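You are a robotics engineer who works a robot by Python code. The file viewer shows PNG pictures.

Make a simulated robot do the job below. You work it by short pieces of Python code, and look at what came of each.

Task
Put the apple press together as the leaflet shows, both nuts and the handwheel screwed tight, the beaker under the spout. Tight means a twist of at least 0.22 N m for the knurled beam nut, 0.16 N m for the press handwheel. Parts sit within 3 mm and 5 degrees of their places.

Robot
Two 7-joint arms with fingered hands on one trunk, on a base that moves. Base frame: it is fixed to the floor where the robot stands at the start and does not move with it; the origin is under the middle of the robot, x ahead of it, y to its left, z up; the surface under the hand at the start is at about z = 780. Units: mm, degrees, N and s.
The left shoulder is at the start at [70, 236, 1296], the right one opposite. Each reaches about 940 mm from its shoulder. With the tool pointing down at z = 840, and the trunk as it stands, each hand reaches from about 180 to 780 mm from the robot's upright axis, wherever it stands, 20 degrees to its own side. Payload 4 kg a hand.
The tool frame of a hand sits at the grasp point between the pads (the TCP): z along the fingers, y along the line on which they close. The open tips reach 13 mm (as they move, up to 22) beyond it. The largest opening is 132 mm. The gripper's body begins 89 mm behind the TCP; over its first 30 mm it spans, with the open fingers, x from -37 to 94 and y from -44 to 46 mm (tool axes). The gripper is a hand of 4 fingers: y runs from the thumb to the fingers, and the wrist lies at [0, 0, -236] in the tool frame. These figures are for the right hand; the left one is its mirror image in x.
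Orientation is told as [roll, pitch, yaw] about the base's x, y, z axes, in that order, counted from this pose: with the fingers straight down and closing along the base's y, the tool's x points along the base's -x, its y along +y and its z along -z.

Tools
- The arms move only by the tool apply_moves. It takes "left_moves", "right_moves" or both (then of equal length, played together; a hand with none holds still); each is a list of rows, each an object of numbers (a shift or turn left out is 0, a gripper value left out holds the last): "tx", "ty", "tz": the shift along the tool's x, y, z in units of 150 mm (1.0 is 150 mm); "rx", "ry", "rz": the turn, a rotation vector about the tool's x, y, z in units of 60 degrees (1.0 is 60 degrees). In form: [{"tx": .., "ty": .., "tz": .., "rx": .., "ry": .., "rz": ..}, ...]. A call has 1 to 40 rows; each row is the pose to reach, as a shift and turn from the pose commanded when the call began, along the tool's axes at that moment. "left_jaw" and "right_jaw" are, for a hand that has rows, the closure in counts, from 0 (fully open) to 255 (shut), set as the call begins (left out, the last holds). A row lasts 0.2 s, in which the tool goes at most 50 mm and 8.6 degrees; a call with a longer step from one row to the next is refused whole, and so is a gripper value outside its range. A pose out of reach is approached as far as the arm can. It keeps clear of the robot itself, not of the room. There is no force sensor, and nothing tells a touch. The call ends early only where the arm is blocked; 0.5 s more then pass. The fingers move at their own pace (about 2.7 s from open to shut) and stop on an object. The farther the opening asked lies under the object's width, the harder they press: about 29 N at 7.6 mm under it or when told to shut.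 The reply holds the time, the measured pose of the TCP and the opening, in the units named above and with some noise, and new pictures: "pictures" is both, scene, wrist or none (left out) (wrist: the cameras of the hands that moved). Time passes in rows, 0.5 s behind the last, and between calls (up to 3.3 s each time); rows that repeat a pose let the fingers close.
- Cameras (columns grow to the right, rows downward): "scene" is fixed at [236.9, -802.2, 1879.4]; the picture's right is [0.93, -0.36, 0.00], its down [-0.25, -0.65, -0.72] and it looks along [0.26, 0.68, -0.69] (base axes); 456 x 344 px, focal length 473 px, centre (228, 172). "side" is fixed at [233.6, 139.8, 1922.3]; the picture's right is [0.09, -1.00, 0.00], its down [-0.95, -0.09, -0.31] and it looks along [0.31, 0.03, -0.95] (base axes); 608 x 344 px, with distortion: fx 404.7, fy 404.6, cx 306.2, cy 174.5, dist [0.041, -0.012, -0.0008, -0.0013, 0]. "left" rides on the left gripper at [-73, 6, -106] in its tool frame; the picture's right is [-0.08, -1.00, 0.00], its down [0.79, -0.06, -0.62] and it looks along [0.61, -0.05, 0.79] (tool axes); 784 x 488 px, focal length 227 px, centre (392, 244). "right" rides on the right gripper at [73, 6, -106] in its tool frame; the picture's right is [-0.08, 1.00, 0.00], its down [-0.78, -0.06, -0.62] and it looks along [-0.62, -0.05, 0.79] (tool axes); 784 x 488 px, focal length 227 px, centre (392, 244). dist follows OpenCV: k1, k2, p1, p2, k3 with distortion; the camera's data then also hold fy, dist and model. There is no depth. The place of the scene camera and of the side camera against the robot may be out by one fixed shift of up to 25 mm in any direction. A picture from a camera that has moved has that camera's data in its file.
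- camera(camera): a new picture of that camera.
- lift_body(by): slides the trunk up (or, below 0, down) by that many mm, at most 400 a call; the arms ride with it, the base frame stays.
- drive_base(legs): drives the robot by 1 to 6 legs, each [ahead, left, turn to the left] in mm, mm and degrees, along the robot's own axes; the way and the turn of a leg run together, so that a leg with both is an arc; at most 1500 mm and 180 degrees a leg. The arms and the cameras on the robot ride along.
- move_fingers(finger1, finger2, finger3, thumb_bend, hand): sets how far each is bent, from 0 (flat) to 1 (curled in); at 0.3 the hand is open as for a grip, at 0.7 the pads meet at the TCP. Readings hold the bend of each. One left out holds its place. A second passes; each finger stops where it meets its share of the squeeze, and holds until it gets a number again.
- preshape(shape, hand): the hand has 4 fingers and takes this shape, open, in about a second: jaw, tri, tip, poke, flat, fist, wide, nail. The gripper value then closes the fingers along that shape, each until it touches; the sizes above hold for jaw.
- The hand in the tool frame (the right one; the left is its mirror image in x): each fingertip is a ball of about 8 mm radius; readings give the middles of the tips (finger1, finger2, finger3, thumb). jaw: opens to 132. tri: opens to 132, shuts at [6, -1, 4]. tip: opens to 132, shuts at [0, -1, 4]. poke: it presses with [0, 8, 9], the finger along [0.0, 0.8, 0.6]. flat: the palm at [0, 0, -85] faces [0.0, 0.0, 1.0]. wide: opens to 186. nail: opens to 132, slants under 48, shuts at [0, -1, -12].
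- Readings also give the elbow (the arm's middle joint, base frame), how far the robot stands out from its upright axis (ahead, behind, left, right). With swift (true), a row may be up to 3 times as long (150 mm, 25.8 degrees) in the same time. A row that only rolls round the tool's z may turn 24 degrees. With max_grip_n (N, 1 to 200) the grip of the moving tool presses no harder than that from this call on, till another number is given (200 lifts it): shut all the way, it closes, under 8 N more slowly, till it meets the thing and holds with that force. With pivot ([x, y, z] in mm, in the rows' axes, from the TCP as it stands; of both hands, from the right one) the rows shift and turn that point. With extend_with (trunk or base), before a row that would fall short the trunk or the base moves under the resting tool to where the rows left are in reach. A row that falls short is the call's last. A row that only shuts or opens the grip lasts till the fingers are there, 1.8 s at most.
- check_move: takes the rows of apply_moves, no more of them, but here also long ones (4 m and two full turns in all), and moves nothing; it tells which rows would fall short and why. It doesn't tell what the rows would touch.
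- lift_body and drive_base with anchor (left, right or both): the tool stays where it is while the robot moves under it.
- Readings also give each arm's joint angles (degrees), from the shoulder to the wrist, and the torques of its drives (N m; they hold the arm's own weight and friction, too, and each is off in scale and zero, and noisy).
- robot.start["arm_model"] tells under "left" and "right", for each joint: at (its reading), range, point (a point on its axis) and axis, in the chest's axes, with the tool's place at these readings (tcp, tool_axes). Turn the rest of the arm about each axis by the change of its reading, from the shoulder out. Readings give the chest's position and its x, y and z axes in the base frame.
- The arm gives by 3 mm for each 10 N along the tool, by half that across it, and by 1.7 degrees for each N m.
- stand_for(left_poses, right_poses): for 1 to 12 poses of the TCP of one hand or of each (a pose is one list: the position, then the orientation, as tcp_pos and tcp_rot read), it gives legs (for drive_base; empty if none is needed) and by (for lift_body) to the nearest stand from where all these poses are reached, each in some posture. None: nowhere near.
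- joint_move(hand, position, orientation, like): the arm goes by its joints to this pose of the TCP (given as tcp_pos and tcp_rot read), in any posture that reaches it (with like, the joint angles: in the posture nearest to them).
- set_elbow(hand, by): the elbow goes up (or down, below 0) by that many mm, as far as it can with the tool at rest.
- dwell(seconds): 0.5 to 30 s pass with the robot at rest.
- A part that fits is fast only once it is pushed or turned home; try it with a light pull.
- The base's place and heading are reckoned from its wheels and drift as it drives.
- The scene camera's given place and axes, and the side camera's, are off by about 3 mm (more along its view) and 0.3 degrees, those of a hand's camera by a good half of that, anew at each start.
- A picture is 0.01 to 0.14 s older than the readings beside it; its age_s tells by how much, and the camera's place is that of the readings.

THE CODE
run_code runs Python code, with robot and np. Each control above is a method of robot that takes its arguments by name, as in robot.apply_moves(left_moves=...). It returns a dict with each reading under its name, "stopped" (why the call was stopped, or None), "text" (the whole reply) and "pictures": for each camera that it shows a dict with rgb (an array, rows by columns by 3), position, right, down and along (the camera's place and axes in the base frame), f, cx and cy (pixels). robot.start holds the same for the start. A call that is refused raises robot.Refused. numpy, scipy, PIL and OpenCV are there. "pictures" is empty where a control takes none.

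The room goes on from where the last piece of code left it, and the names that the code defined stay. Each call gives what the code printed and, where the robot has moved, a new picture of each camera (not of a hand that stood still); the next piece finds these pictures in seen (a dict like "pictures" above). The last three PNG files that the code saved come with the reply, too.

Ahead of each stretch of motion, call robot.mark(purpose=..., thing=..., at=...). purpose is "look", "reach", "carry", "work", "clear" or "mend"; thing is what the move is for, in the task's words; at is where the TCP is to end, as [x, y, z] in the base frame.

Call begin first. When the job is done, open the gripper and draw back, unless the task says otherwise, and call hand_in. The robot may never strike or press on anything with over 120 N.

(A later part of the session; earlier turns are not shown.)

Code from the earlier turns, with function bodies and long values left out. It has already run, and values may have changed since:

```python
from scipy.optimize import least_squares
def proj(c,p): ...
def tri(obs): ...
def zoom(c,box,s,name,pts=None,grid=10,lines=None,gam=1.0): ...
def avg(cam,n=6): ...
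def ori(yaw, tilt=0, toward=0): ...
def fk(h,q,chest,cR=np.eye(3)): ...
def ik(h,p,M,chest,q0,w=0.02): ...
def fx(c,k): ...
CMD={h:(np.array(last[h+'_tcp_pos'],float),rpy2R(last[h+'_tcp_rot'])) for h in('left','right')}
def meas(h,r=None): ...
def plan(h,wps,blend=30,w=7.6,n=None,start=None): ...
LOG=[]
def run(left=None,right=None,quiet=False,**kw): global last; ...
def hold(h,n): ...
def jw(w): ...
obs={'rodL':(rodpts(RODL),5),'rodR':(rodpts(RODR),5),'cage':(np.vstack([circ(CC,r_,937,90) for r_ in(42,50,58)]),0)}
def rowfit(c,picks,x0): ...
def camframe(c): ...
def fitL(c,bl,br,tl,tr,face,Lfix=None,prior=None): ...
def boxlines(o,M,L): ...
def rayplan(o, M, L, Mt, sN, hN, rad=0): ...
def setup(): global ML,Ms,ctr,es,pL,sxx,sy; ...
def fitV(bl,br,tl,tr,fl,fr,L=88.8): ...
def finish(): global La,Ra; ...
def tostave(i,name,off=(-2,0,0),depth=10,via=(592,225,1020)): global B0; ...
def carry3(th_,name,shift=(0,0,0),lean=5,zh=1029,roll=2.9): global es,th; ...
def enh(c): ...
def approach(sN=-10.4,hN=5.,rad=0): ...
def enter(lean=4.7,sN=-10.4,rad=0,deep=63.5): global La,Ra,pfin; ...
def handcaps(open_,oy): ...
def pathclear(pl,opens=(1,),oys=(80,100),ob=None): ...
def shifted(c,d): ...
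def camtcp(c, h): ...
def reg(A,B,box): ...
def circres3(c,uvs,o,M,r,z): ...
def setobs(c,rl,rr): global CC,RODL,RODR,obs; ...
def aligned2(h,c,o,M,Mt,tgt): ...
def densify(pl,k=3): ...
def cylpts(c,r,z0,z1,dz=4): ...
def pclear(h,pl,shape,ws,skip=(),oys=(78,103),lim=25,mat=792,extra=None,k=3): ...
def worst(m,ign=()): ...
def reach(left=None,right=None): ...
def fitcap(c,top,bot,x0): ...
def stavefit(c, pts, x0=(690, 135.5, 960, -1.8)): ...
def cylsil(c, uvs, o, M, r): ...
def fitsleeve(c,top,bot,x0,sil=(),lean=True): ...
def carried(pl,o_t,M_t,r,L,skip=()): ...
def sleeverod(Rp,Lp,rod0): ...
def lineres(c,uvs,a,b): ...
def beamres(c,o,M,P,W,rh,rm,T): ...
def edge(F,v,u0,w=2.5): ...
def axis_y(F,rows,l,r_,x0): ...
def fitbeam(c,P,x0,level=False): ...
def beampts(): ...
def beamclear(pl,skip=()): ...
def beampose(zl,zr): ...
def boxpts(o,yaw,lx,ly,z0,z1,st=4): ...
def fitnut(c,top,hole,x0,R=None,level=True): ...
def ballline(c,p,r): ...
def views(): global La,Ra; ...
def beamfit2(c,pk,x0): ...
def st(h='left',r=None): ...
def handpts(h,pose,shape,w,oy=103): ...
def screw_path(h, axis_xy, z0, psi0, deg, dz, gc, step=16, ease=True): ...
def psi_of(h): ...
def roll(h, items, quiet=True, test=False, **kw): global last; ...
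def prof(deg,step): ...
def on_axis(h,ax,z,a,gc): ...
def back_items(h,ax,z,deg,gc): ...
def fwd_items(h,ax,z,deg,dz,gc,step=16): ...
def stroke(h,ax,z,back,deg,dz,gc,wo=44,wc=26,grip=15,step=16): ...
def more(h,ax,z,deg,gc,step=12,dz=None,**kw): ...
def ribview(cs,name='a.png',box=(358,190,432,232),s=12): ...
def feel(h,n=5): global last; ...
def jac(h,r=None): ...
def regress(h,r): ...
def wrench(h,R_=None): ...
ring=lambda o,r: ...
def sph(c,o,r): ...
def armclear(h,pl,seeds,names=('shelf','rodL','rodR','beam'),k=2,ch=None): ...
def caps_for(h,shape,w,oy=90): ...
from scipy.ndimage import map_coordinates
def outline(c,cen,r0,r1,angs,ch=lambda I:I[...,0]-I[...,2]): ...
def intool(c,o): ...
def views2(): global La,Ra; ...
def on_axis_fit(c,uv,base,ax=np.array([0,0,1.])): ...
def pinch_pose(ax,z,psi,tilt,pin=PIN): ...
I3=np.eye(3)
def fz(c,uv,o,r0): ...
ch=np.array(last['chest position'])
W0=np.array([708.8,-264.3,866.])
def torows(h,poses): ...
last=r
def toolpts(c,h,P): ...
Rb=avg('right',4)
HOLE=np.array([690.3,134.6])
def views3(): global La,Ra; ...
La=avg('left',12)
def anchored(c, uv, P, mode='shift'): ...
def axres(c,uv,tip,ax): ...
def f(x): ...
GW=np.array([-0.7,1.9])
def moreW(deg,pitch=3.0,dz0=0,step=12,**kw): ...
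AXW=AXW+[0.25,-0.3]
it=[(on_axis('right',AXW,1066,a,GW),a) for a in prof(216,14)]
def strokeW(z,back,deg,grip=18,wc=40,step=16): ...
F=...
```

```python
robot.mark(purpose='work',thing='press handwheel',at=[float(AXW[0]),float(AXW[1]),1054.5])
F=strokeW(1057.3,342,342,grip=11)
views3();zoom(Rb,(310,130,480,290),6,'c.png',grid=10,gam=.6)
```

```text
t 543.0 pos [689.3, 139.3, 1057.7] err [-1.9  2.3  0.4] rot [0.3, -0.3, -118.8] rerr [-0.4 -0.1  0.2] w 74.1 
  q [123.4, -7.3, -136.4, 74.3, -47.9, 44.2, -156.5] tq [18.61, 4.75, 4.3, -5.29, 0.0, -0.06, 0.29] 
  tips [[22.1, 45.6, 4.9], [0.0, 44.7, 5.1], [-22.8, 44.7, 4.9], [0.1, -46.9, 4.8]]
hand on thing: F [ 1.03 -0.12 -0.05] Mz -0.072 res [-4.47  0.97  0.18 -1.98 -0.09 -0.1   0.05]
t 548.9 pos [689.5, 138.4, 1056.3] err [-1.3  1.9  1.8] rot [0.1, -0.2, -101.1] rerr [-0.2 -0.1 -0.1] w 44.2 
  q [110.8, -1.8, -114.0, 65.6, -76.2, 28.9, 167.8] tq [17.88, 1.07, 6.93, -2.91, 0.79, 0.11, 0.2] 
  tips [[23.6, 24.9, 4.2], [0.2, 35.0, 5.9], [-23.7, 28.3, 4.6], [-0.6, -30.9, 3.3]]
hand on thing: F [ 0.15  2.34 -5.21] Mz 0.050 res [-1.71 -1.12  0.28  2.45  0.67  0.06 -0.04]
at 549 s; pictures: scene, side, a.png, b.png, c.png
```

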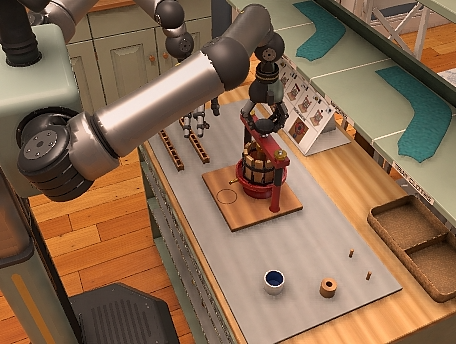

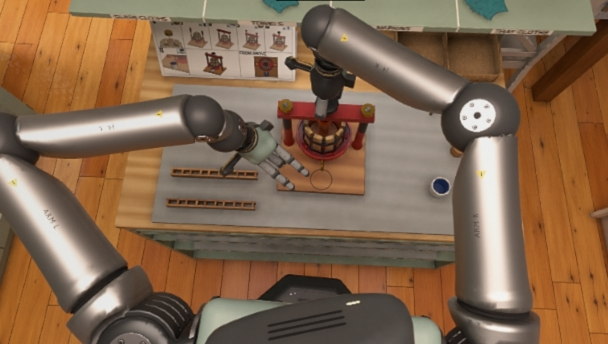

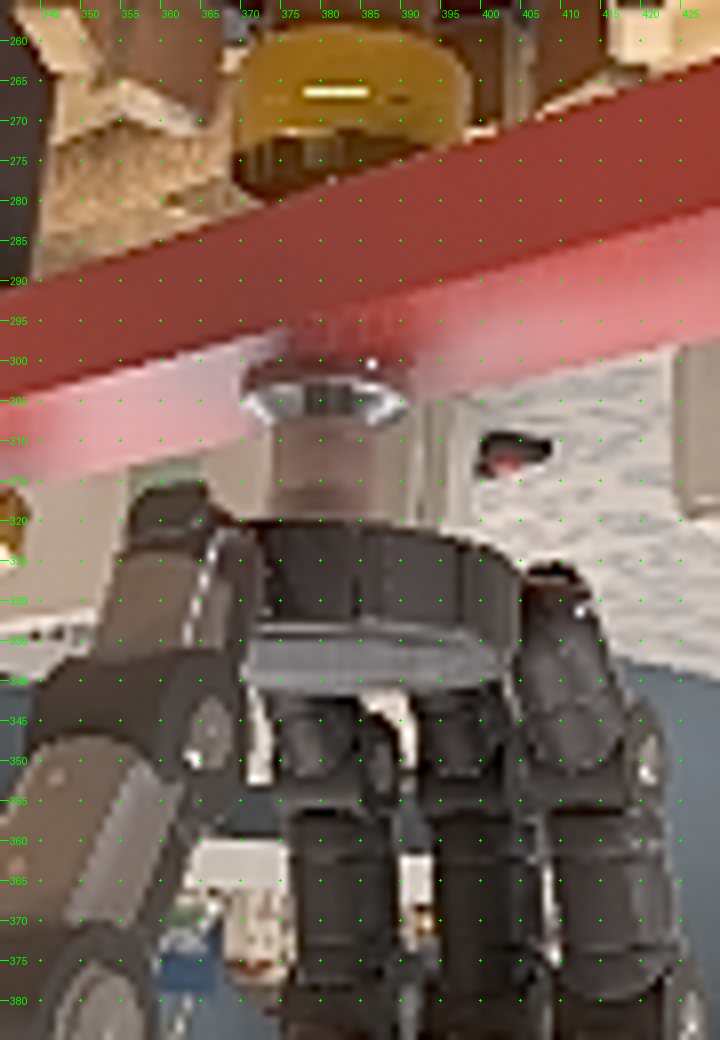

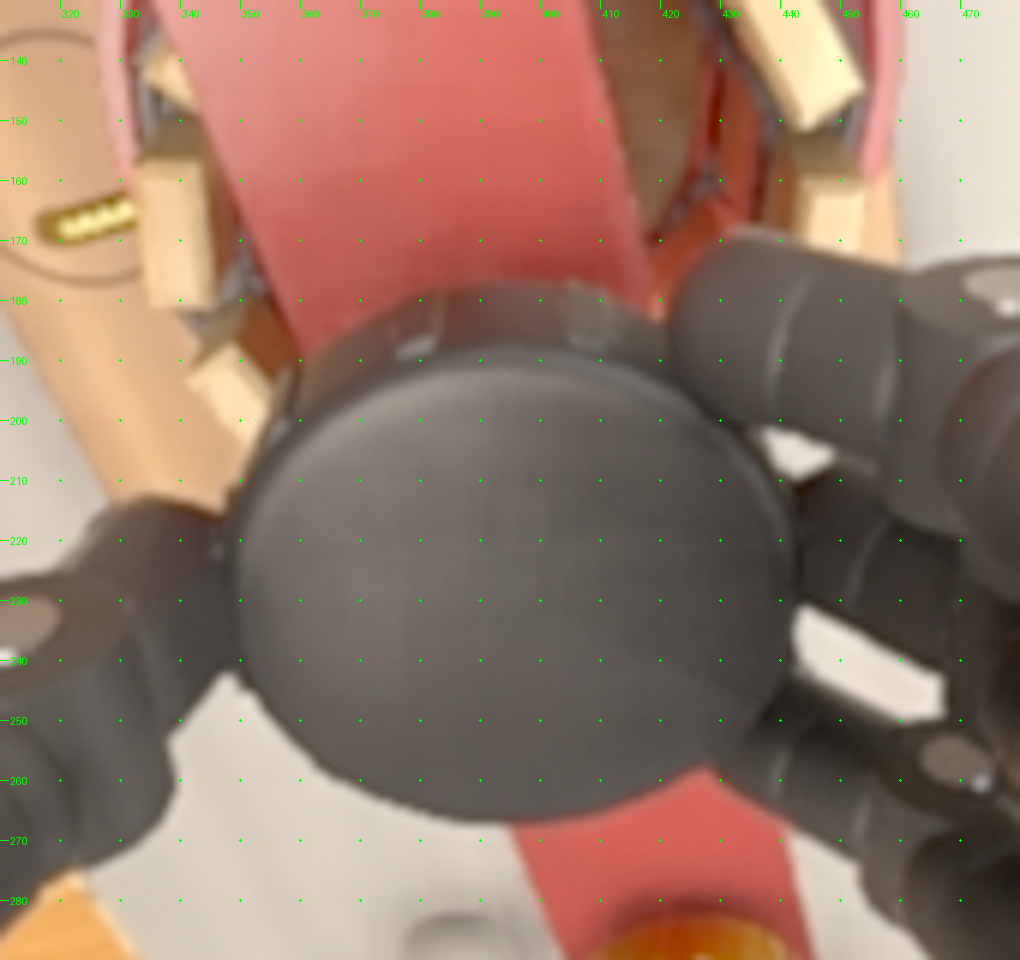

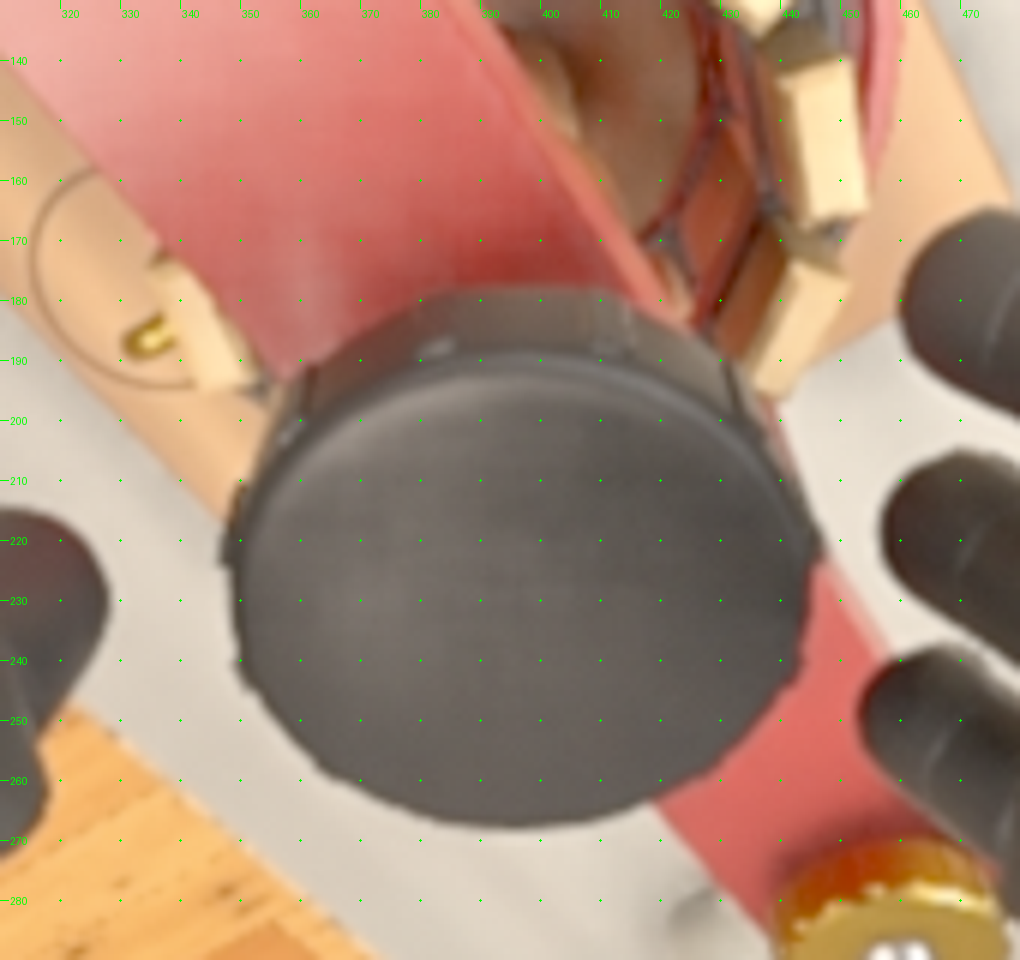

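```python
robot.mark(purpose='work',thing='press handwheel',at=[float(AXW[0]),float(AXW[1]),1053.7])
F=strokeW(1054.6,210,60,grip=24,wc=0,step=12);done=60;Rs=[avg('right',2)]
while F[3]>-0.14 and done<190 and np.hypot(*F[:2])<7:
    F=moreW(16,step=8);done+=16;Rs.append(avg('right',2))
print(done);views3();ribview([Rb]+Rs[-2:],name='c.png',box=(335,165,455,225),s=7)
```

```text
t 552.9 pos [692.0, 137.0, 1054.3] err [-2.6  1.6 -0.3] rot [0.2, 0.3, 109.1] rerr [-0.3  0.1  0.1] w 74.8 
  q [119.7, -5.6, -131.0, 71.2, -56.7, 41.3, -30.9] tq [18.82, 2.89, 4.54, -5.31, 0.35, 0.13, 0.2] 
  tips [[22.9, 45.0, 5.0], [0.0, 46.2, 5.4], [-24.0, 45.1, 4.7], [-0.6, -45.8, 3.6]]
hand on thing: F [0.22 1.16 1.3 ] Mz 0.032 res [ 0.67 -0.99  0.27 -1.19  0.28  0.05 -0.04]
t 555.7 pos [693.5, 134.7, 1054.4] err [-0.   1.   0.3] rot [-0.1, 0.2, 49.0] rerr [-0.2  0.1  0. ] w 42.3 
  q [112.8, -2.7, -118.5, 66.1, -72.3, 32.5, 19.2] tq [18.39, 0.9, 6.83, -3.06, 0.2, 0.76, 0.34] 
  tips [[24.2, 25.9, 4.5], [0.1, 35.7, 5.4], [-23.5, 23.5, 5.5], [0.3, -31.5, 3.1]]
hand on thing: F [-2.86  1.5   0.35] Mz -0.090 res [ 1.38 -0.97  0.92  2.19  0.08  0.67  0.1 ]
t 556.6 pos [693.2, 135.6, 1055.2] err [0.2 2.1 1.2] rot [-0.1, 0.1, 32.5] rerr [-0.1  0.  -0.5] w 42.3 
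  q [113.2, -2.3, -118.8, 67.1, -71.5, 32.4, 36.4] tq [18.65, 1.25, 7.05, -1.7, -0.29, 1.11, 0.39] 
  tips [[24.2, 25.9, 4.5], [-0.7, 33.8, 5.1], [-23.5, 23.5, 5.5], [0.3, -31.5, 3.1]]
hand on thing: F [-5.04  0.3   0.74] Mz -0.137 res [ 1.01 -0.47  0.96  3.26 -0.43  1.03  0.15]
t 557.7 pos [692.9, 135.1, 1055.1] err [0.4 1.6 1.3] rot [-0.2, 0.0, 16.7] rerr [-0.2 -0.1 -0.3] w 41.8 
  q [113.3, -2.4, -119.0, 67.3, -71.3, 32.6, 52.3] tq [18.52, 0.23, 7.2, -3.0, 0.15, 1.37, 0.38] 
  tips [[24.2, 25.9, 4.5], [-0.7, 33.8, 5.1], [-23.5, 23.5, 5.5], [0.3, -31.5, 3.1]]
hand on thing: F [-4.92  1.89  0.85] Mz -0.139 res [ 0.27 -1.35  0.99  1.81 -0.    1.29  0.14]
t 558.6 pos [692.7, 132.5, 1054.7] err [ 0.8 -1.1  1. ] rot [-0.2, 0.0, 1.4] rerr [-0.2 -0.   0.4] w 41.8 
  q [113.2, -2.2, -118.8, 67.5, -71.4, 32.2, 67.9] tq [18.77, 0.69, 7.66, -1.98, 0.29, 1.21, 0.62] 
  tips [[24.2, 25.9, 4.5], [-0.7, 33.8, 5.1], [-23.5, 23.5, 5.5], [0.3, -31.5, 3.1]]
hand on thing: F [-4.3   2.51 -0.47] Mz -0.372 res [-0.01 -0.78  1.3   2.72  0.13  1.14  0.38]
108
at 559 s; pictures: scene, right, side, a.png, b.png, c.png
```

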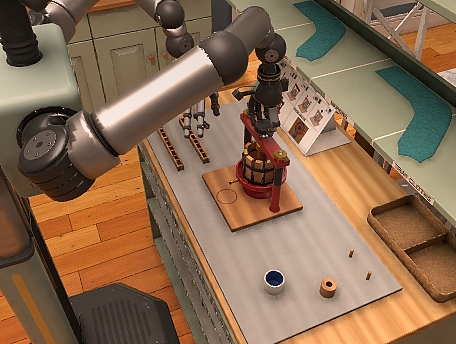

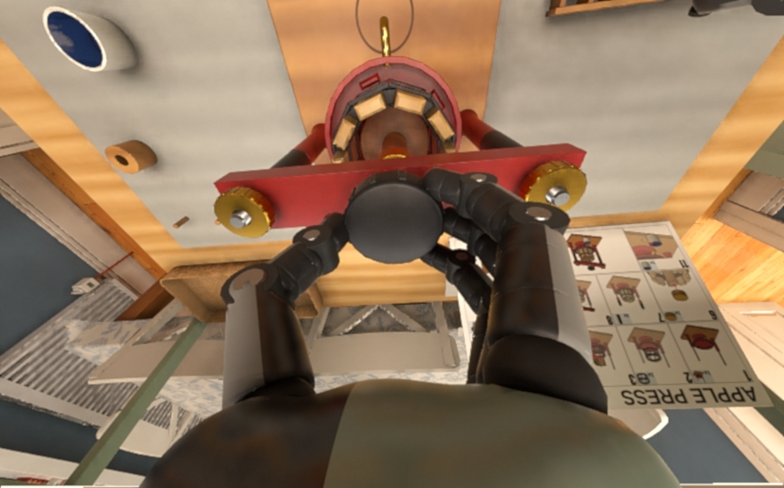

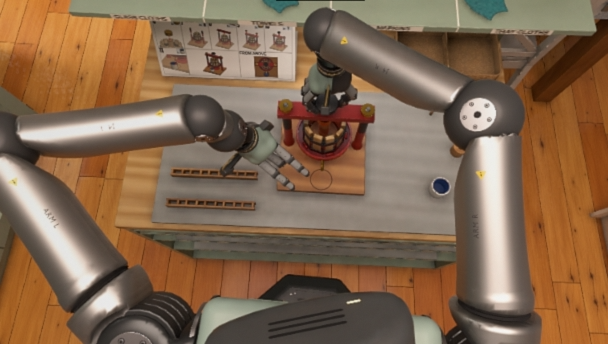

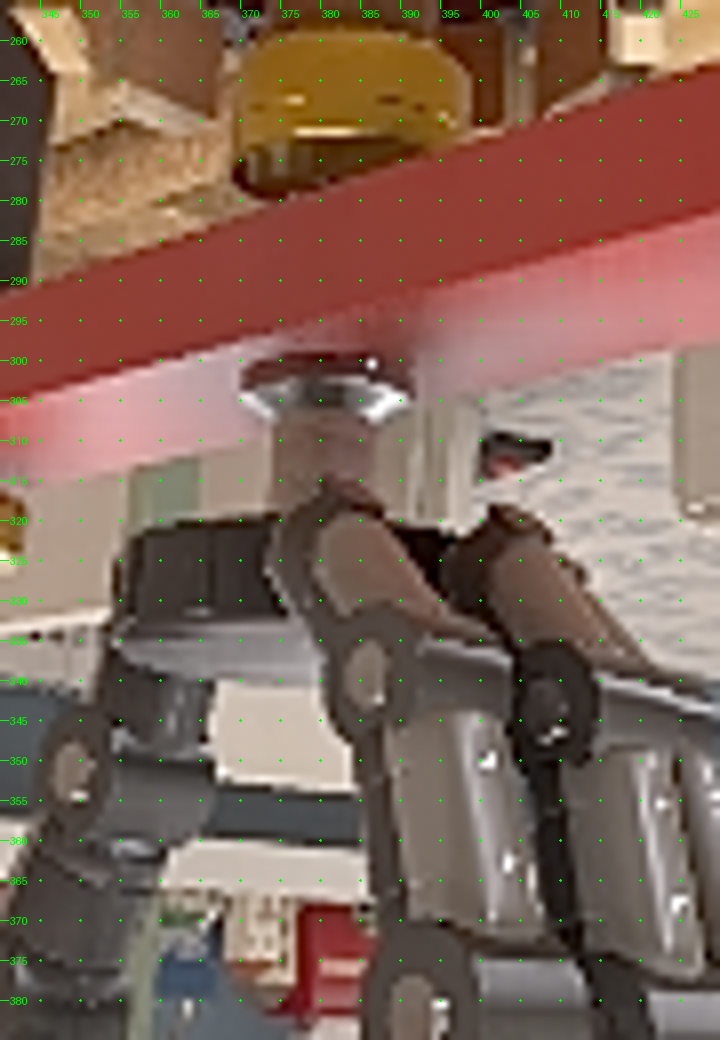

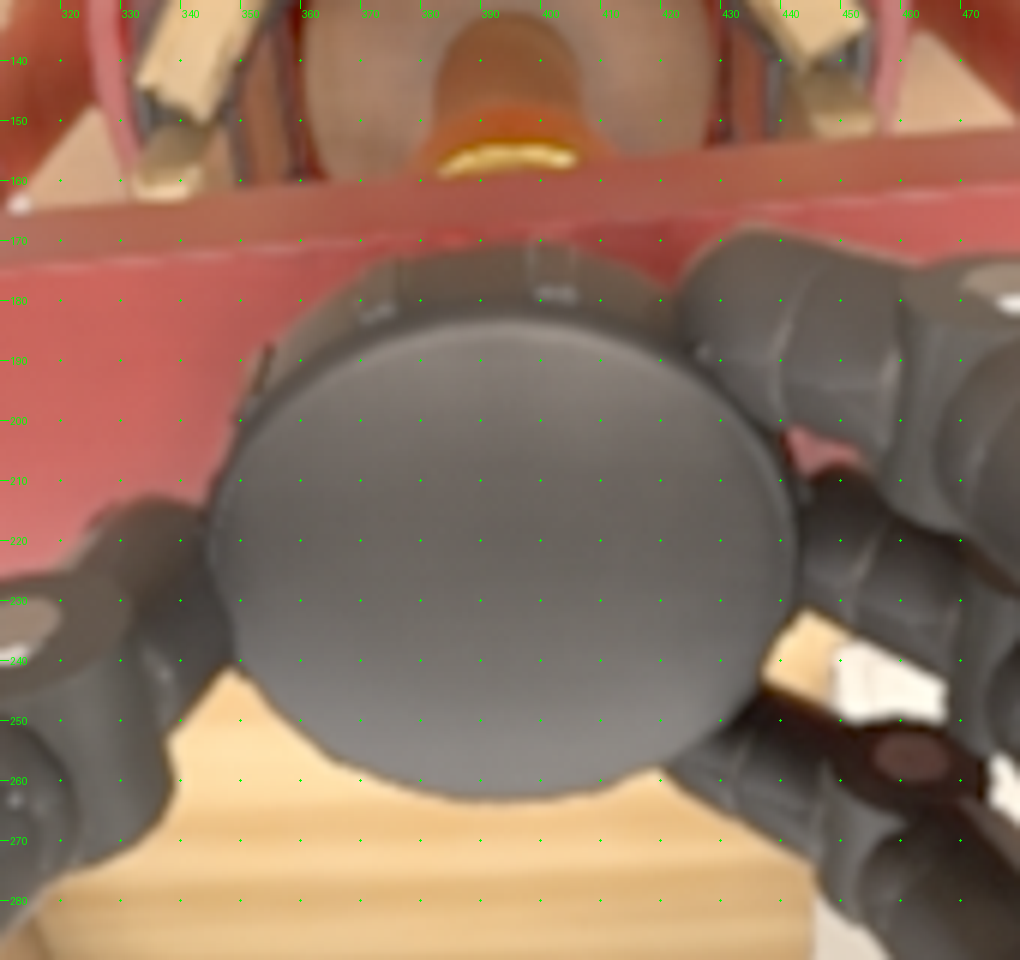

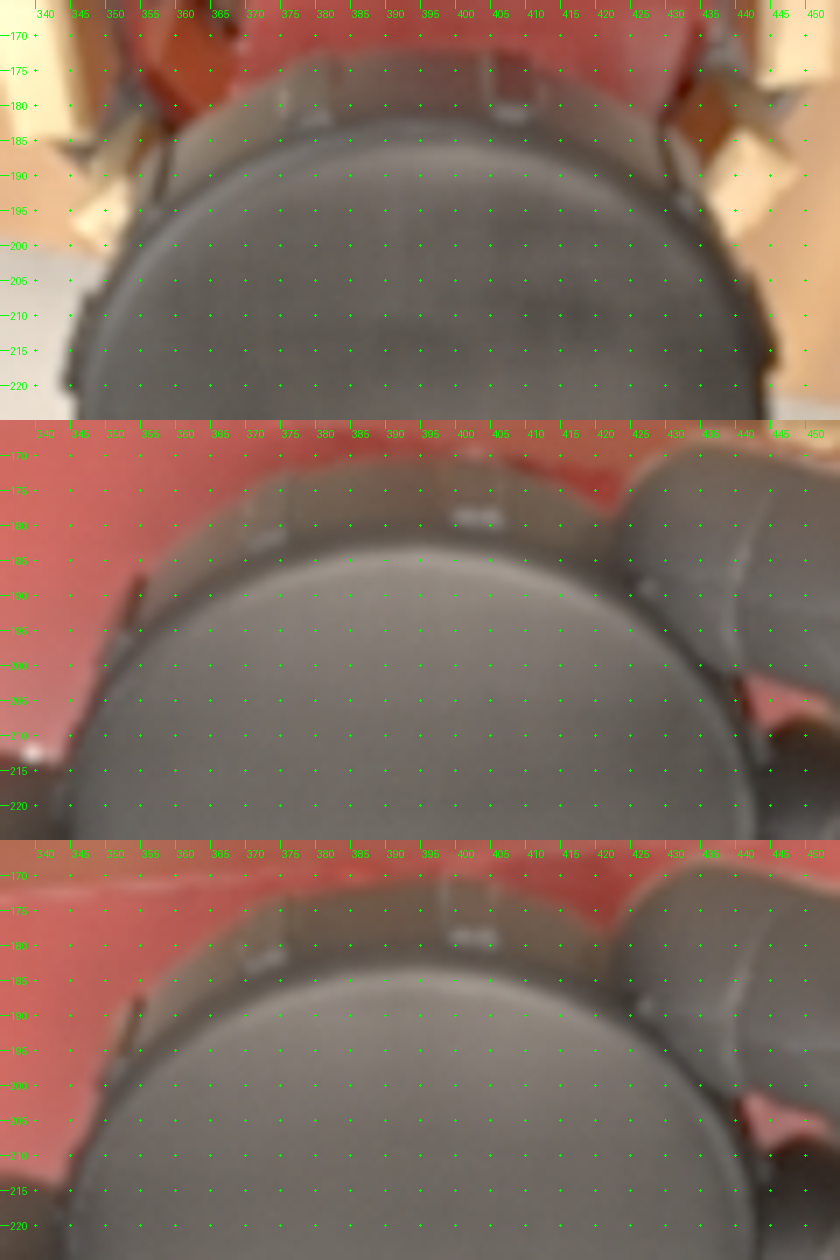

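```python
T,P,E=feel('right',2);wrench('right',LOG[-3:])
print([r['right_joint torques'][6] for r in LOG[-45:] if 'right_joint torques' in r])
Ra=avg('right',6);La=avg('left',8);Sd=fx(avg('side',8),'side');Sc=fx(avg('scene',8),'scene')
zoom(Ra,(30,0,150,85),8,'a.png',grid=5,gam=.9);zoom(La,(285,90,385,200),9,'b.png',grid=5,gam=.9);zoom(La,(210,198,266,250),14,'c.png',grid=5,gam=.9)
```

```text
tq [18.39  0.73  7.33 -2.22  0.3   1.24  0.52] sd [0.54 0.14 0.32 0.26 0.02 0.03 0.07]
tq7 [0.62 0.45 0.49]
perr [ 0.8  -1.07  1.  ] [0. 0. 0.] rerr [-0.13 -0.    0.4 ] [0.4 0.4 0.4]
hand on thing: F [-4.29  2.26 -0.75] Mz -0.275 res [-0.41 -0.74  0.96  2.47  0.13  1.17  0.28]
[0.34, 0.31, 0.23, 0.26, 0.27, 0.3, 0.32, 0.3, 0.28, 0.26, 0.19, 0.24, 0.24, 0.32, 0.18, 0.24, 0.27, 0.3, 0.3, 0.18, 0.25, 0.29, 0.22, 0.19, 0.12, 0.31, 0.2, 0.24, 0.25, 0.33, 0.28, 0.2, 0.21, 0.28, 0.29, 0.25, 0.29, 0.2, 0.2, 0.34, 0.39, 0.38, 0.62, 0.45, 0.49]
at 560 s; pictures: scene, side, a.png, b.png, c.png
```

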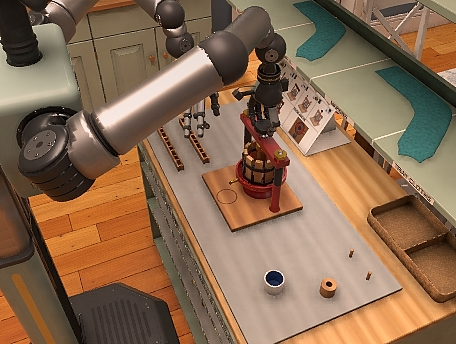

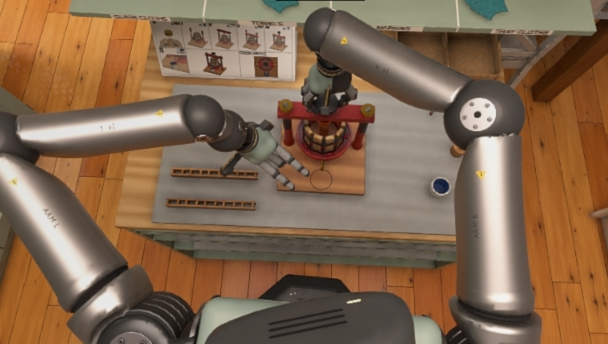

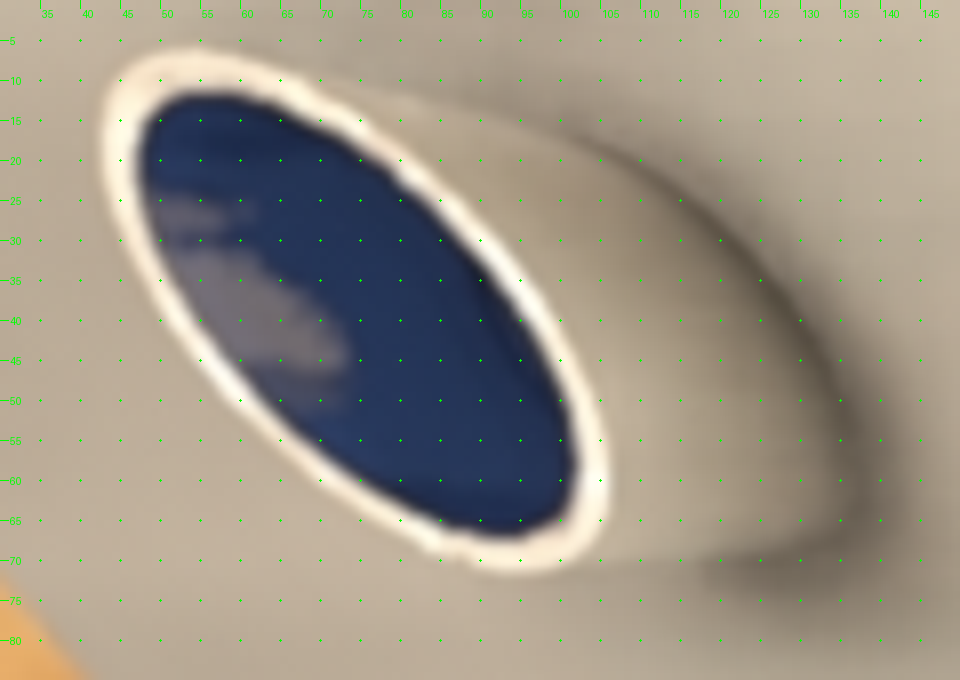

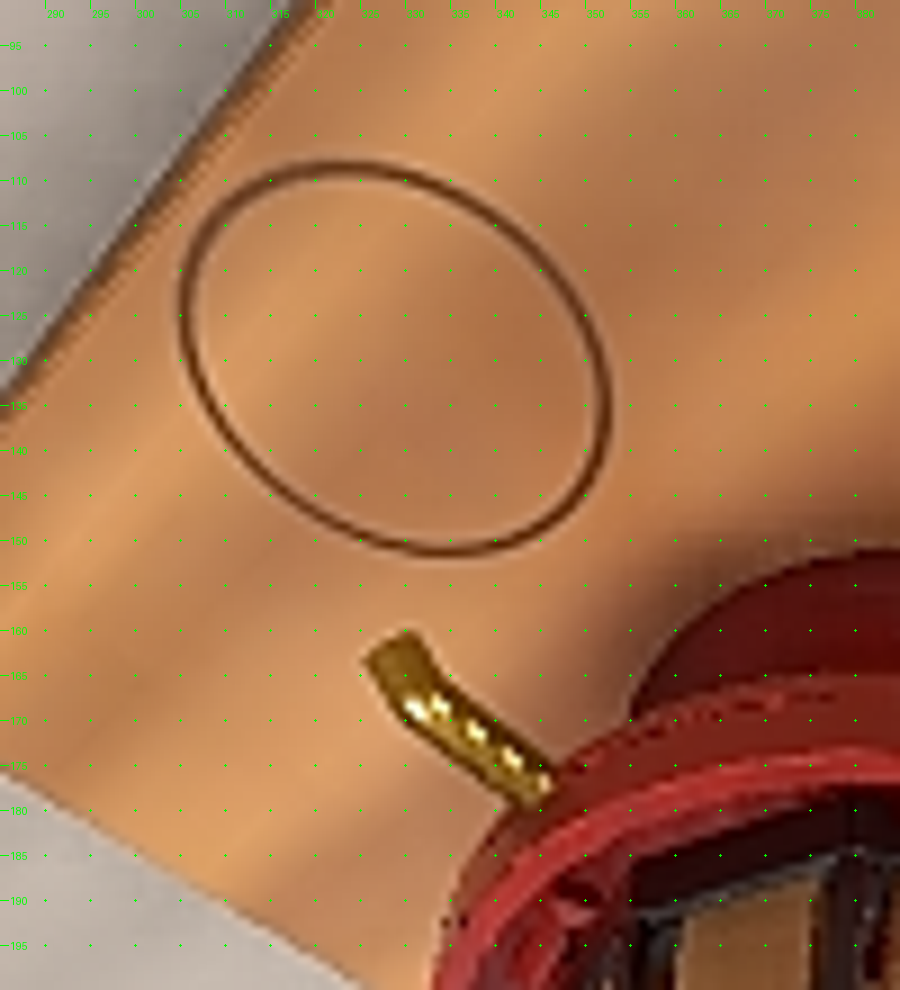

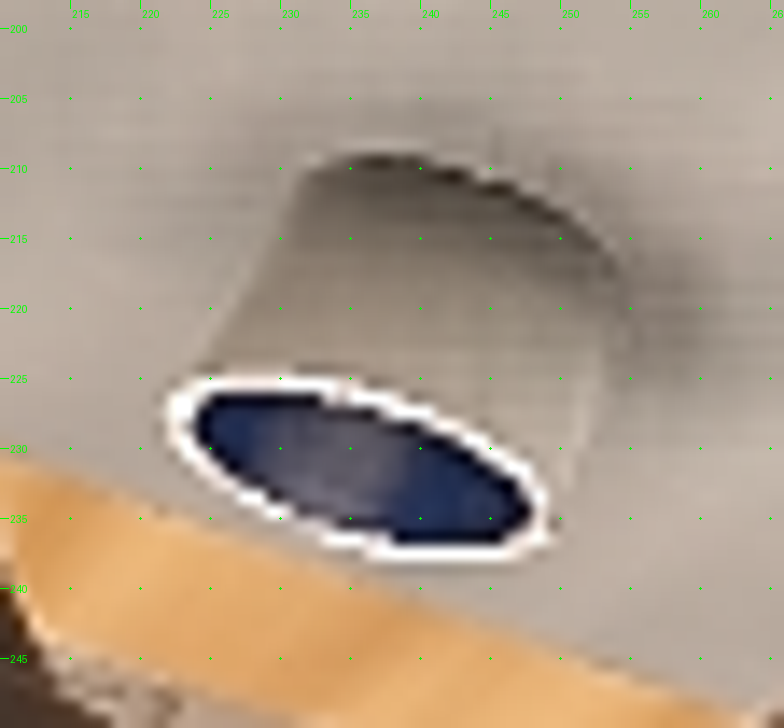

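```python
def darkring(c,o,r,angs=np.arange(0,360,10),w=5):
    I=c['rgb'].astype(float).mean(2);out=[]
    for a in np.radians(angs):
        rr=np.arange(r-w,r+w,.1);uv=proj(c,o+np.c_[rr*np.cos(a),rr*np.sin(a),0*rr])
        if uv.min()<1: continue
        pr=map_coordinates(I,[uv[:,1],uv[:,0]],order=3);pr=pr-np.linspace(pr[0],pr[-1],len(pr));i=np.argmin(pr)
        if 8<i<len(pr)-8 and pr[i]<-8: out.append(uv[i])
    return np.array(out)
def fitring(c,uv,z,x0):
    s=least_squares(lambda x:circres3(c,uv,np.r_[x[:2],z],I3,x[2],0),x0,loss='soft_l1',f_scale=.3);return s.x,np.sqrt(np.mean(s.fun**2)),len(uv)
cl=[(305.5,124),(310,113.5),(322,108.6),(337,112),(348,122),(352.3,135),(346,147.5),(335,151.2),(320,147.3),(309,137)]
x,_,_=fitring(La,cl,809.,[576,127,31]);print('left',x)
uvL=darkring(La,np.r_[x[:2],809],x[2]);print('left',fitring(La,uvL,809.,x));CIR=np.r_[fitring(La,uvL,809.,x)[0][:2],809];RC=x[2]
for nm,c,z in(('right',Ra,807.5),('side',Sd,808.5),('scene',Sc,808.5)):
    uv=darkring(c,np.r_[CIR[:2],z],RC,w=7);print(nm,fitring(c,uv,z,x))
rimR=[(42.7,17),(46,8.5),(54,6),(68,9.5),(80,19),(93,32),(102,46),(106,60),(103,69),(95,71.5),(84,69),(70,61),(57,48.5),(47,33)]
rimL=[(221.8,228),(226,224.9),(234,224.9),(242,227.5),(248,231.5),(249.2,235.5),(245,238),(237,237.7),(229,235),(224,231.7)]
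def f(x): return np.r_[circres3(Ra,rimR,x[:3],I3,x[3],0),circres3(La,rimL,x[:3]+[0,0,1.5],I3,x[3],0)]
s=least_squares(f,[579.6,-203.5,834,25]);print('beaker rim',s.x,np.sqrt(np.mean(s.fun**2)));BK=s.x[:3];RB=s.x[3]
print('base',fz(Ra,[(102,17.5),(114,23.5),(125,34),(133,47),(136,59),(133,67)],BK-[0,0,42],24),fz(La,[(233,210.3),(238,209.3),(245,211.5),(251,215),(254,219)],BK-[0,0,42],24))
zoom(Ra,(350,0,420,80),10,'a.png',grid=5,gam=.9,lines=[ring(CIR,RC)])
```

```text
left [578.5  128.13  31.21]
left (array([577.72, 128.09,  31.05]), np.float64(0.07782751621656865), 36)
right (array([576.63, 131.46,  30.93]), np.float64(0.39392901991159746), 22)
side (array([578.05, 129.64,  30.52]), np.float64(0.10375522852755129), 35)
scene (array([576.68, 134.28,  30.64]), np.float64(0.12460007600743944), 29)
beaker rim [ 580.51 -199.99  835.9    26.01] 0.4540365584443571
base (array([795.52,  23.81]), np.float64(0.2667715878958027)) (array([795.84,  22.  ]), np.float64(0.5476117019261493))
at 560 s; pictures: a.png
```

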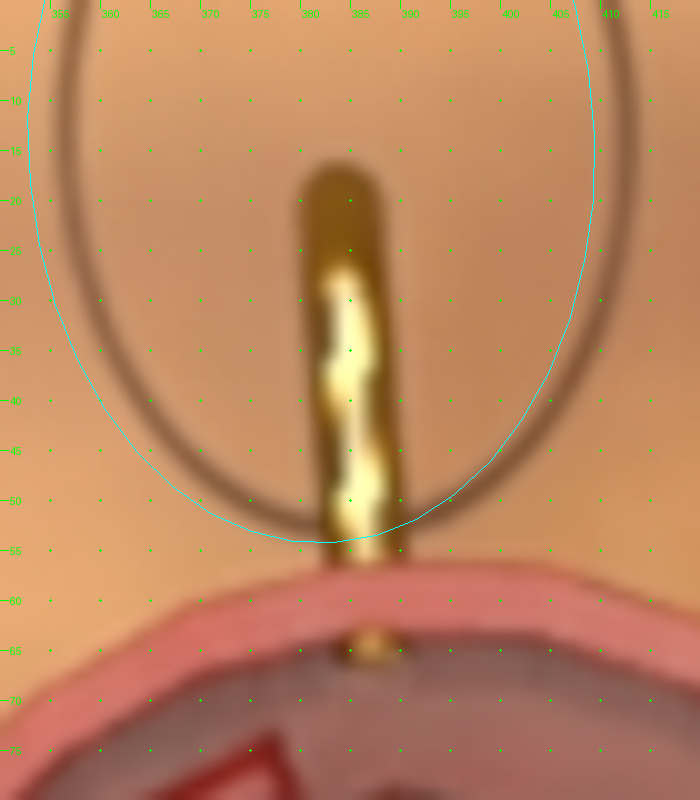

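```python
Rq=dict(Ra);Rq['position']=Ra['position']+np.array([577.7-576.6,128.1-131.5,1.5])
SP,e=tri([(La,328.3,161.7),(Rq,383.8,20)]);print('spout mouth',SP,e,SP-CIR)
SP2,e=tri([(La,345,178),(Rq,386,57)]);print('spout root',SP2,e)
SP1,e=tri([(La,331,168),(Rq,384,25)]);print('spout knee',SP1,e)
obs['spout']=(np.vstack([np.linspace(SP,SP1,5),np.linspace(SP1,SP2+[8,0,0],12)]),4.5)
obs['hw']=(np.vstack([cylpts(HOLE,28.5,1041,1055),cylpts(HOLE,13,1016,1041)]),0)
obs['wheel']=(cylpts(W0,19,792,828),0)
obs['beaker']=(cylpts(BK,26,792,836),0)
TIL=20;MB=ori(0,TIL,0);PB=np.array([0,1.0,5.])
pb=np.r_[BK[:2],792+26.]-MB@PB;pba=pb-MB[:,2]*55
p,M=CMD['right']
pl=plan('right',[(p+[-4,-2,38],ori(1),22),(np.array([640,20,1085.]),ori(0,8,0)),(np.array([560,-170,960.]),ori(0,18,0)),(pba,MB)],blend=45)
print(len(pl),pb,reach(right=pl+[(pb,MB)]))
print(pclear('right',pl+[(pb,MB)],'jaw',[76],lim=40,extra=handpts('left',CMD['left'],'tip',48)))
pc_=np.r_[579,130.5,809+26.]-MB@PB
print(pclear('right',[(pc_-[70,0,0],MB),(pc_,MB),(pc_-MB[:,2]*60-[25,0,0],MB)],'jaw',[50,72],lim=60,extra=handpts('left',CMD['left'],'tip',48,oy=103)))
q,e=ik('right',pc_,MB,ch,np.array(last['right_joint angles']));print(q,e,fk('right',q,ch)[2])
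```

```text
spout mouth [587.   128.68 861.62] [[-0.1, -0.0], [0.1, 0.2]] [ 9.27  0.59 52.62]
spout root [614.48 129.12 868.43] [[-0.3, -0.1], [0.2, 0.4]]
spout knee [591.68 129.08 869.19] [[-0.5, -0.1], [0.4, 0.9]]
15 [ 578.8  -200.99  822.7 ] True
{'beam': (36.6, 'f2_0', 0.0), 'nutR': (30.6, 'f-23_0', 5.3), 'hw': (9.0, 'f2_0', 0.0), 'nutL': (37.6, 'f2_0', 0.0), 'rodR': (36.7, 'f-23_0', 5.3), 'beaker': (11.0, 'f2_0', 15.0), 'mat': (10.4, 'f23_0', 15.0)}
{'mat': (27.4, 'f23_0', 1.0), 'board': (10.4, 'f23_0', 1.0), 'spout': (21.4, 'f-23_0', 1.3), 'L_f-23_06': (14.2, 'body', 2.0), 'L_f-23_17': (23.8, 'body', 1.7), 'L_f-23_28': (41.0, 'body', 1.3), 'L_f23_09': (-14.8, 'body', 1.0), 'L_f23_110': (-3.6, 'body', 1.0), 'tray': (15.4, 'f-23_1', 1.0), 'L_f23_211': (17.4, 'body', 1.0), 'L_f2_03': (49.7, 'body', 1.0), 'L_f2_14': (44.5, 'body', 1.0), 'L_f2_25': (43.0, 'body', 1.0), 'cage': (54.7, 'palm', 1.0), 's165': (57.3, 'palm', 1.0), 's201': (58.0, 'palm', 1.0)}
[  95.1     0.03 -126.48  101.46  -56.63  -21.26   99.84] 0.013948076937488884 [[ 159.5   -43.3  1294.9 ]
 [ 159.49 -116.6  1294.8 ]
 [ 263.25 -116.62 1304.5 ]
 [ 507.1   -91.56 1308.43]
 [ 497.91  134.45 1140.09]
 [ 496.49  129.57 1061.76]
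 [ 515.35  129.58 1010.09]]
at 560 s; pictures: scene, side
```

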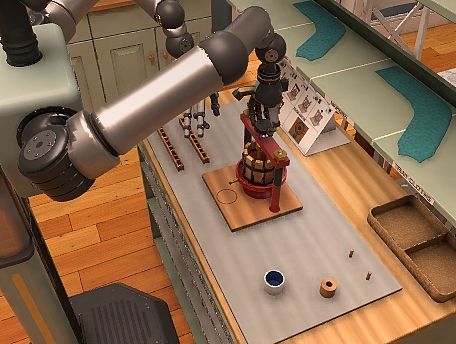

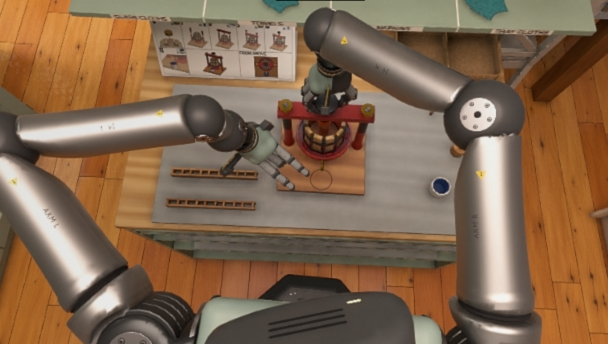

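```python
PB=np.array([0,2.0,5.]);pb=np.r_[BK[:2]+[0.5,-0.8],792+26.]-MB@PB;pba=pb-MB[:,2]*55
p,M=CMD['right']
plR=plan('right',[(p+[-4,-2,38],ori(1),22),(np.array([640,20,1088.]),ori(0,8,0)),(np.array([560,-170,960.]),ori(0,18,0)),(pba,MB)],blend=45)
PO2=np.array([545,365,1010.]);MO2=ori(108,26,288)
plL=plan('left',[(PO2,MO2)],n=len(plR))
print(len(plR),len(plL),reach(left=plL,right=plR))
print(pclear('left',plL,'tip',[48],oys=(103,),lim=60))
pc_=np.r_[579,130.5,809+26.]-MB@PB
print(pclear('right',[(pc_-[70,0,0],MB),(pc_,MB),(pc_-MB[:,2]*60-[25,0,0],MB)],'jaw',[50,72],lim=120,skip=tuple(obs),extra=handpts('left',(PO2,MO2),'tip',48,oy=103)))
q,e=ik('left',PO2,MO2,ch,np.array(last['left_joint angles']));print(q,e,fk('left',q,ch)[2][3:6])
```

```text
15 15 True
{}
{'mat': (27.4, 'f23_0', 1.0)}
[ 108.73   73.   -112.73  123.79  -58.71   11.38  -19.28] 0.010315601081243082 [[ 285.64  678.21 1326.03]
 [ 490.08  486.71 1293.79]
 [ 512.96  463.59 1222.46]]
at 560 s; pictures: scene, side
```

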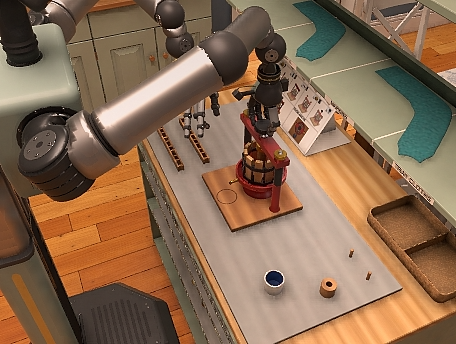

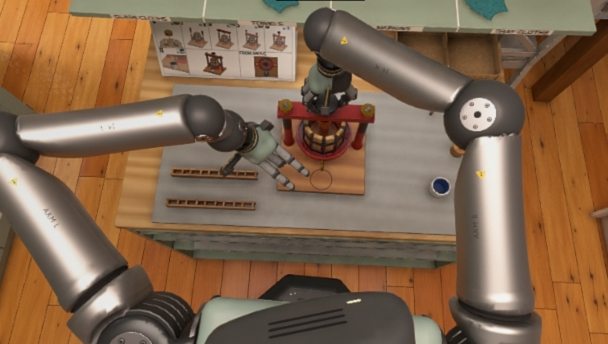

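```python
PO2=np.array([552,335,1012.]);MO2=ori(112,25,292)
plL=plan('left',[(PO2,MO2)],n=len(plR))
assert reach(left=plL,right=plR)
print(pclear('right',[(pc_-[70,0,0],MB),(pc_,MB),(pc_-MB[:,2]*60-[25,0,0],MB)],'jaw',[50,72],lim=120,skip=tuple(obs),extra=handpts('left',(PO2,MO2),'tip',48,oy=103)))
robot.mark(purpose='clear',thing='press handwheel',at=list(map(float,CMD['right'][0])))
r=run(right=hold('right',1),right_jaw=jw(76),quiet=True);print(r['right_width'])
robot.mark(purpose='reach',thing='beaker',at=list(map(float,pba)))
r=run(left=plL,right=plR,quiet=True);st('right');st('left')
Ra=avg('right',4);u,v=proj(Ra,BK)[0];zoom(Ra,(u-65,v-70,u+65,v+55),7,'a.png',lines=[ring(BK,RB),ring(BK-[0,0,42],23.5)],gam=.9)
```

```text
{'mat': (27.4, 'f23_0', 1.0), 'L_f23_09': (99.6, 'body', 0.3), 'L_f23_110': (108.8, 'body', 2.0)}
76.4
t 565.8 pos [559.0, -202.1, 876.5] err [-1.5  0.7  2.1] rot [-0.3, -20.0, 0.2] rerr [-0.3 -0.   0.1] w 76.4 
  q [96.5, 67.3, -123.4, 123.1, -51.7, -28.1, 47.5] tq [9.78, -2.23, 8.03, 2.07, 0.5, -0.04, 0.28] 
  tips [[23.0, 46.6, 6.2], [0.2, 45.8, 6.0], [-23.1, 45.8, 5.2], [0.0, -47.8, 4.2]]
t 565.8 pos [551.4, 334.4, 1012.9] err [-0.6 -0.6  0.9] rot [-0.1, 24.7, 112.1] rerr [0.3 0.  0.1] w 49.1 
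  q [108.8, 67.8, -111.8, 126.3, -57.8, 7.0, -8.4] tq [16.25, -3.89, 7.43, -1.51, 1.05, -0.03, 0.1] 
  tips [[-23.2, 101.6, -11.8], [-0.1, 32.5, 5.1], [23.2, 102.4, -12.2], [0.0, -33.2, 2.7]]
at 566 s; pictures: scene, right, left, side, a.png
```

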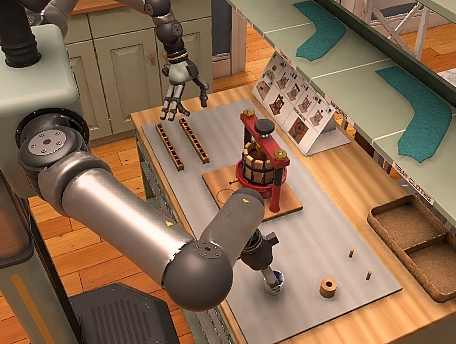

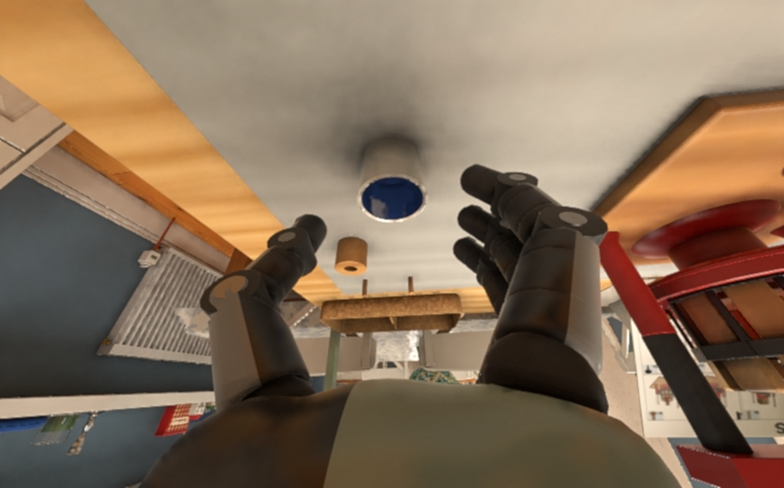

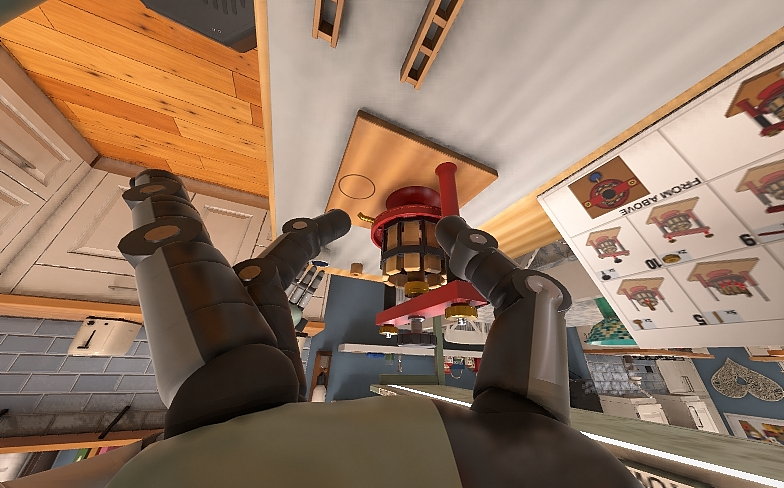

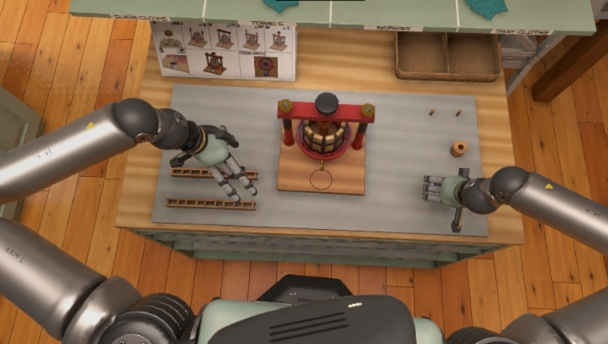

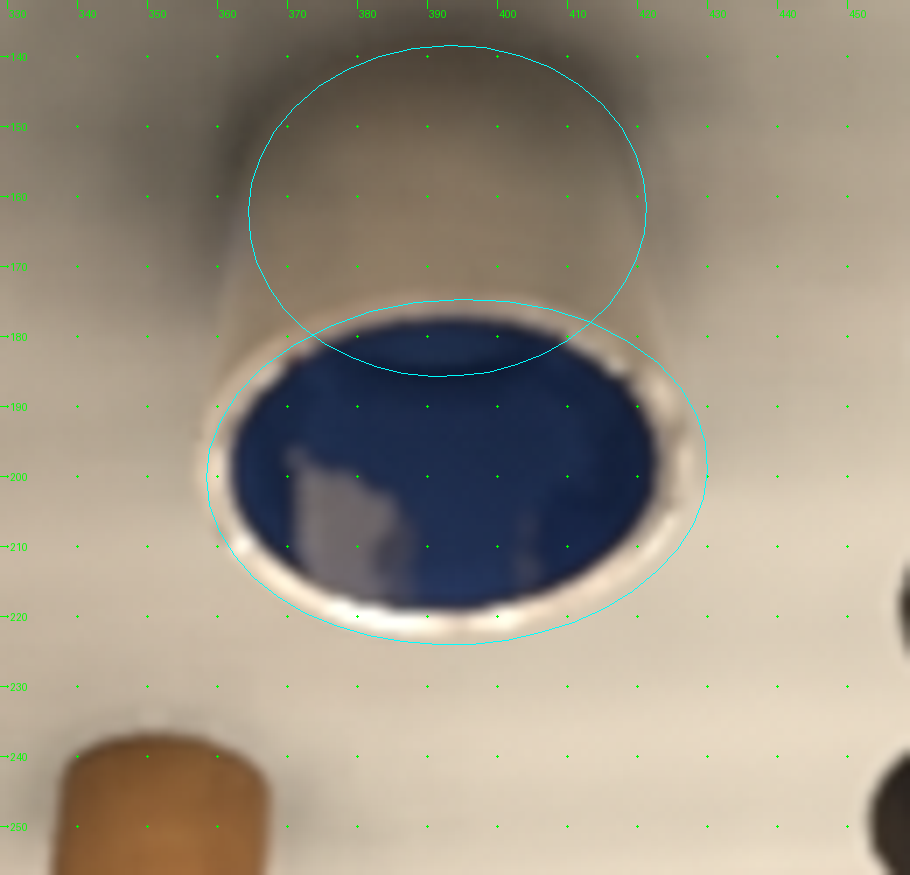

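```python
def blue_edge(c,cen,rmax=45,angs=np.arange(0,360,10),asp=.7):
    I=c['rgb'].astype(float);G=I[...,0]+I[...,1];out=[]
    for a in np.radians(angs):
        rr=np.arange(rmax*.45,rmax,.1);u=cen[0]+rr*np.cos(a);v=cen[1]+rr*np.sin(a)*asp
        pr=map_coordinates(G,[v,u],order=1);g=np.convolve(np.gradient(pr),np.ones(9)/9,'same');g[:8]=0;g[-8:]=0;i=np.argmax(g);out.append((u[i],v[i]))
    return np.array(out)
e=blue_edge(Ra,(392.3,198),40);x,rms,n=fitring(Ra,e,835.,[580,-200,22]);print(x,rms,camtcp(Ra,'right'),CMD['right'][0]);RIN=x[2]
BK2=np.r_[x[:2],835.]
off=CMD['right'][0]-(camtcp(Ra,'right')+meas('right')[0])/2
pb2=CMD['right'][0]+(BK2-camtcp(Ra,'right'))-[0,0,17.5]-MB@PB;print(pb,pb2)
robot.mark(purpose='reach',thing='beaker',at=list(map(float,pb2)))
r=run(right=plan('right',[(pb2,MB,16)]),quiet=True);st('right')
Ra=avg('right',4);zoom(Ra,(300,140,500,290),5,'a.png',lines=[ring(BK2,RIN)],gam=.9)
e=blue_edge(Ra,(393,243),52,asp=.55);x,rms,n=fitring(Ra,e,835.,[580,-200,22]);print(x,rms,meas('right')[1].T@(np.r_[x[:2],835-17.5]-camtcp(Ra,'right')))
```

```text
[ 578.96 -201.62   22.14] 0.24714513785469283 [ 560.26 -201.39  874.79] [ 560.49 -202.79  874.38]
[ 579.3  -202.79  822.7 ] [ 577.47 -205.02  821.79]
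t 567.1 pos [575.8, -204.4, 823.3] err [-1.7  0.6  1.5] rot [-0.3, -19.9, 0.1] rerr [-0.3  0.1 -0. ] w 76.4 
  q [86.5, 63.6, -121.1, 114.6, -43.6, -29.3, 41.3] tq [10.59, 0.57, 6.9, 2.56, 0.67, -0.24, 0.26] 
  tips [[23.0, 46.6, 6.2], [0.2, 45.8, 6.0], [-23.1, 45.8, 5.2], [0.0, -47.8, 4.2]]
[ 581.01 -202.76   22.39] 2.2860261159896744 [-0.4   2.34  6.2 ]
at 567 s; pictures: scene, right, side, a.png
```

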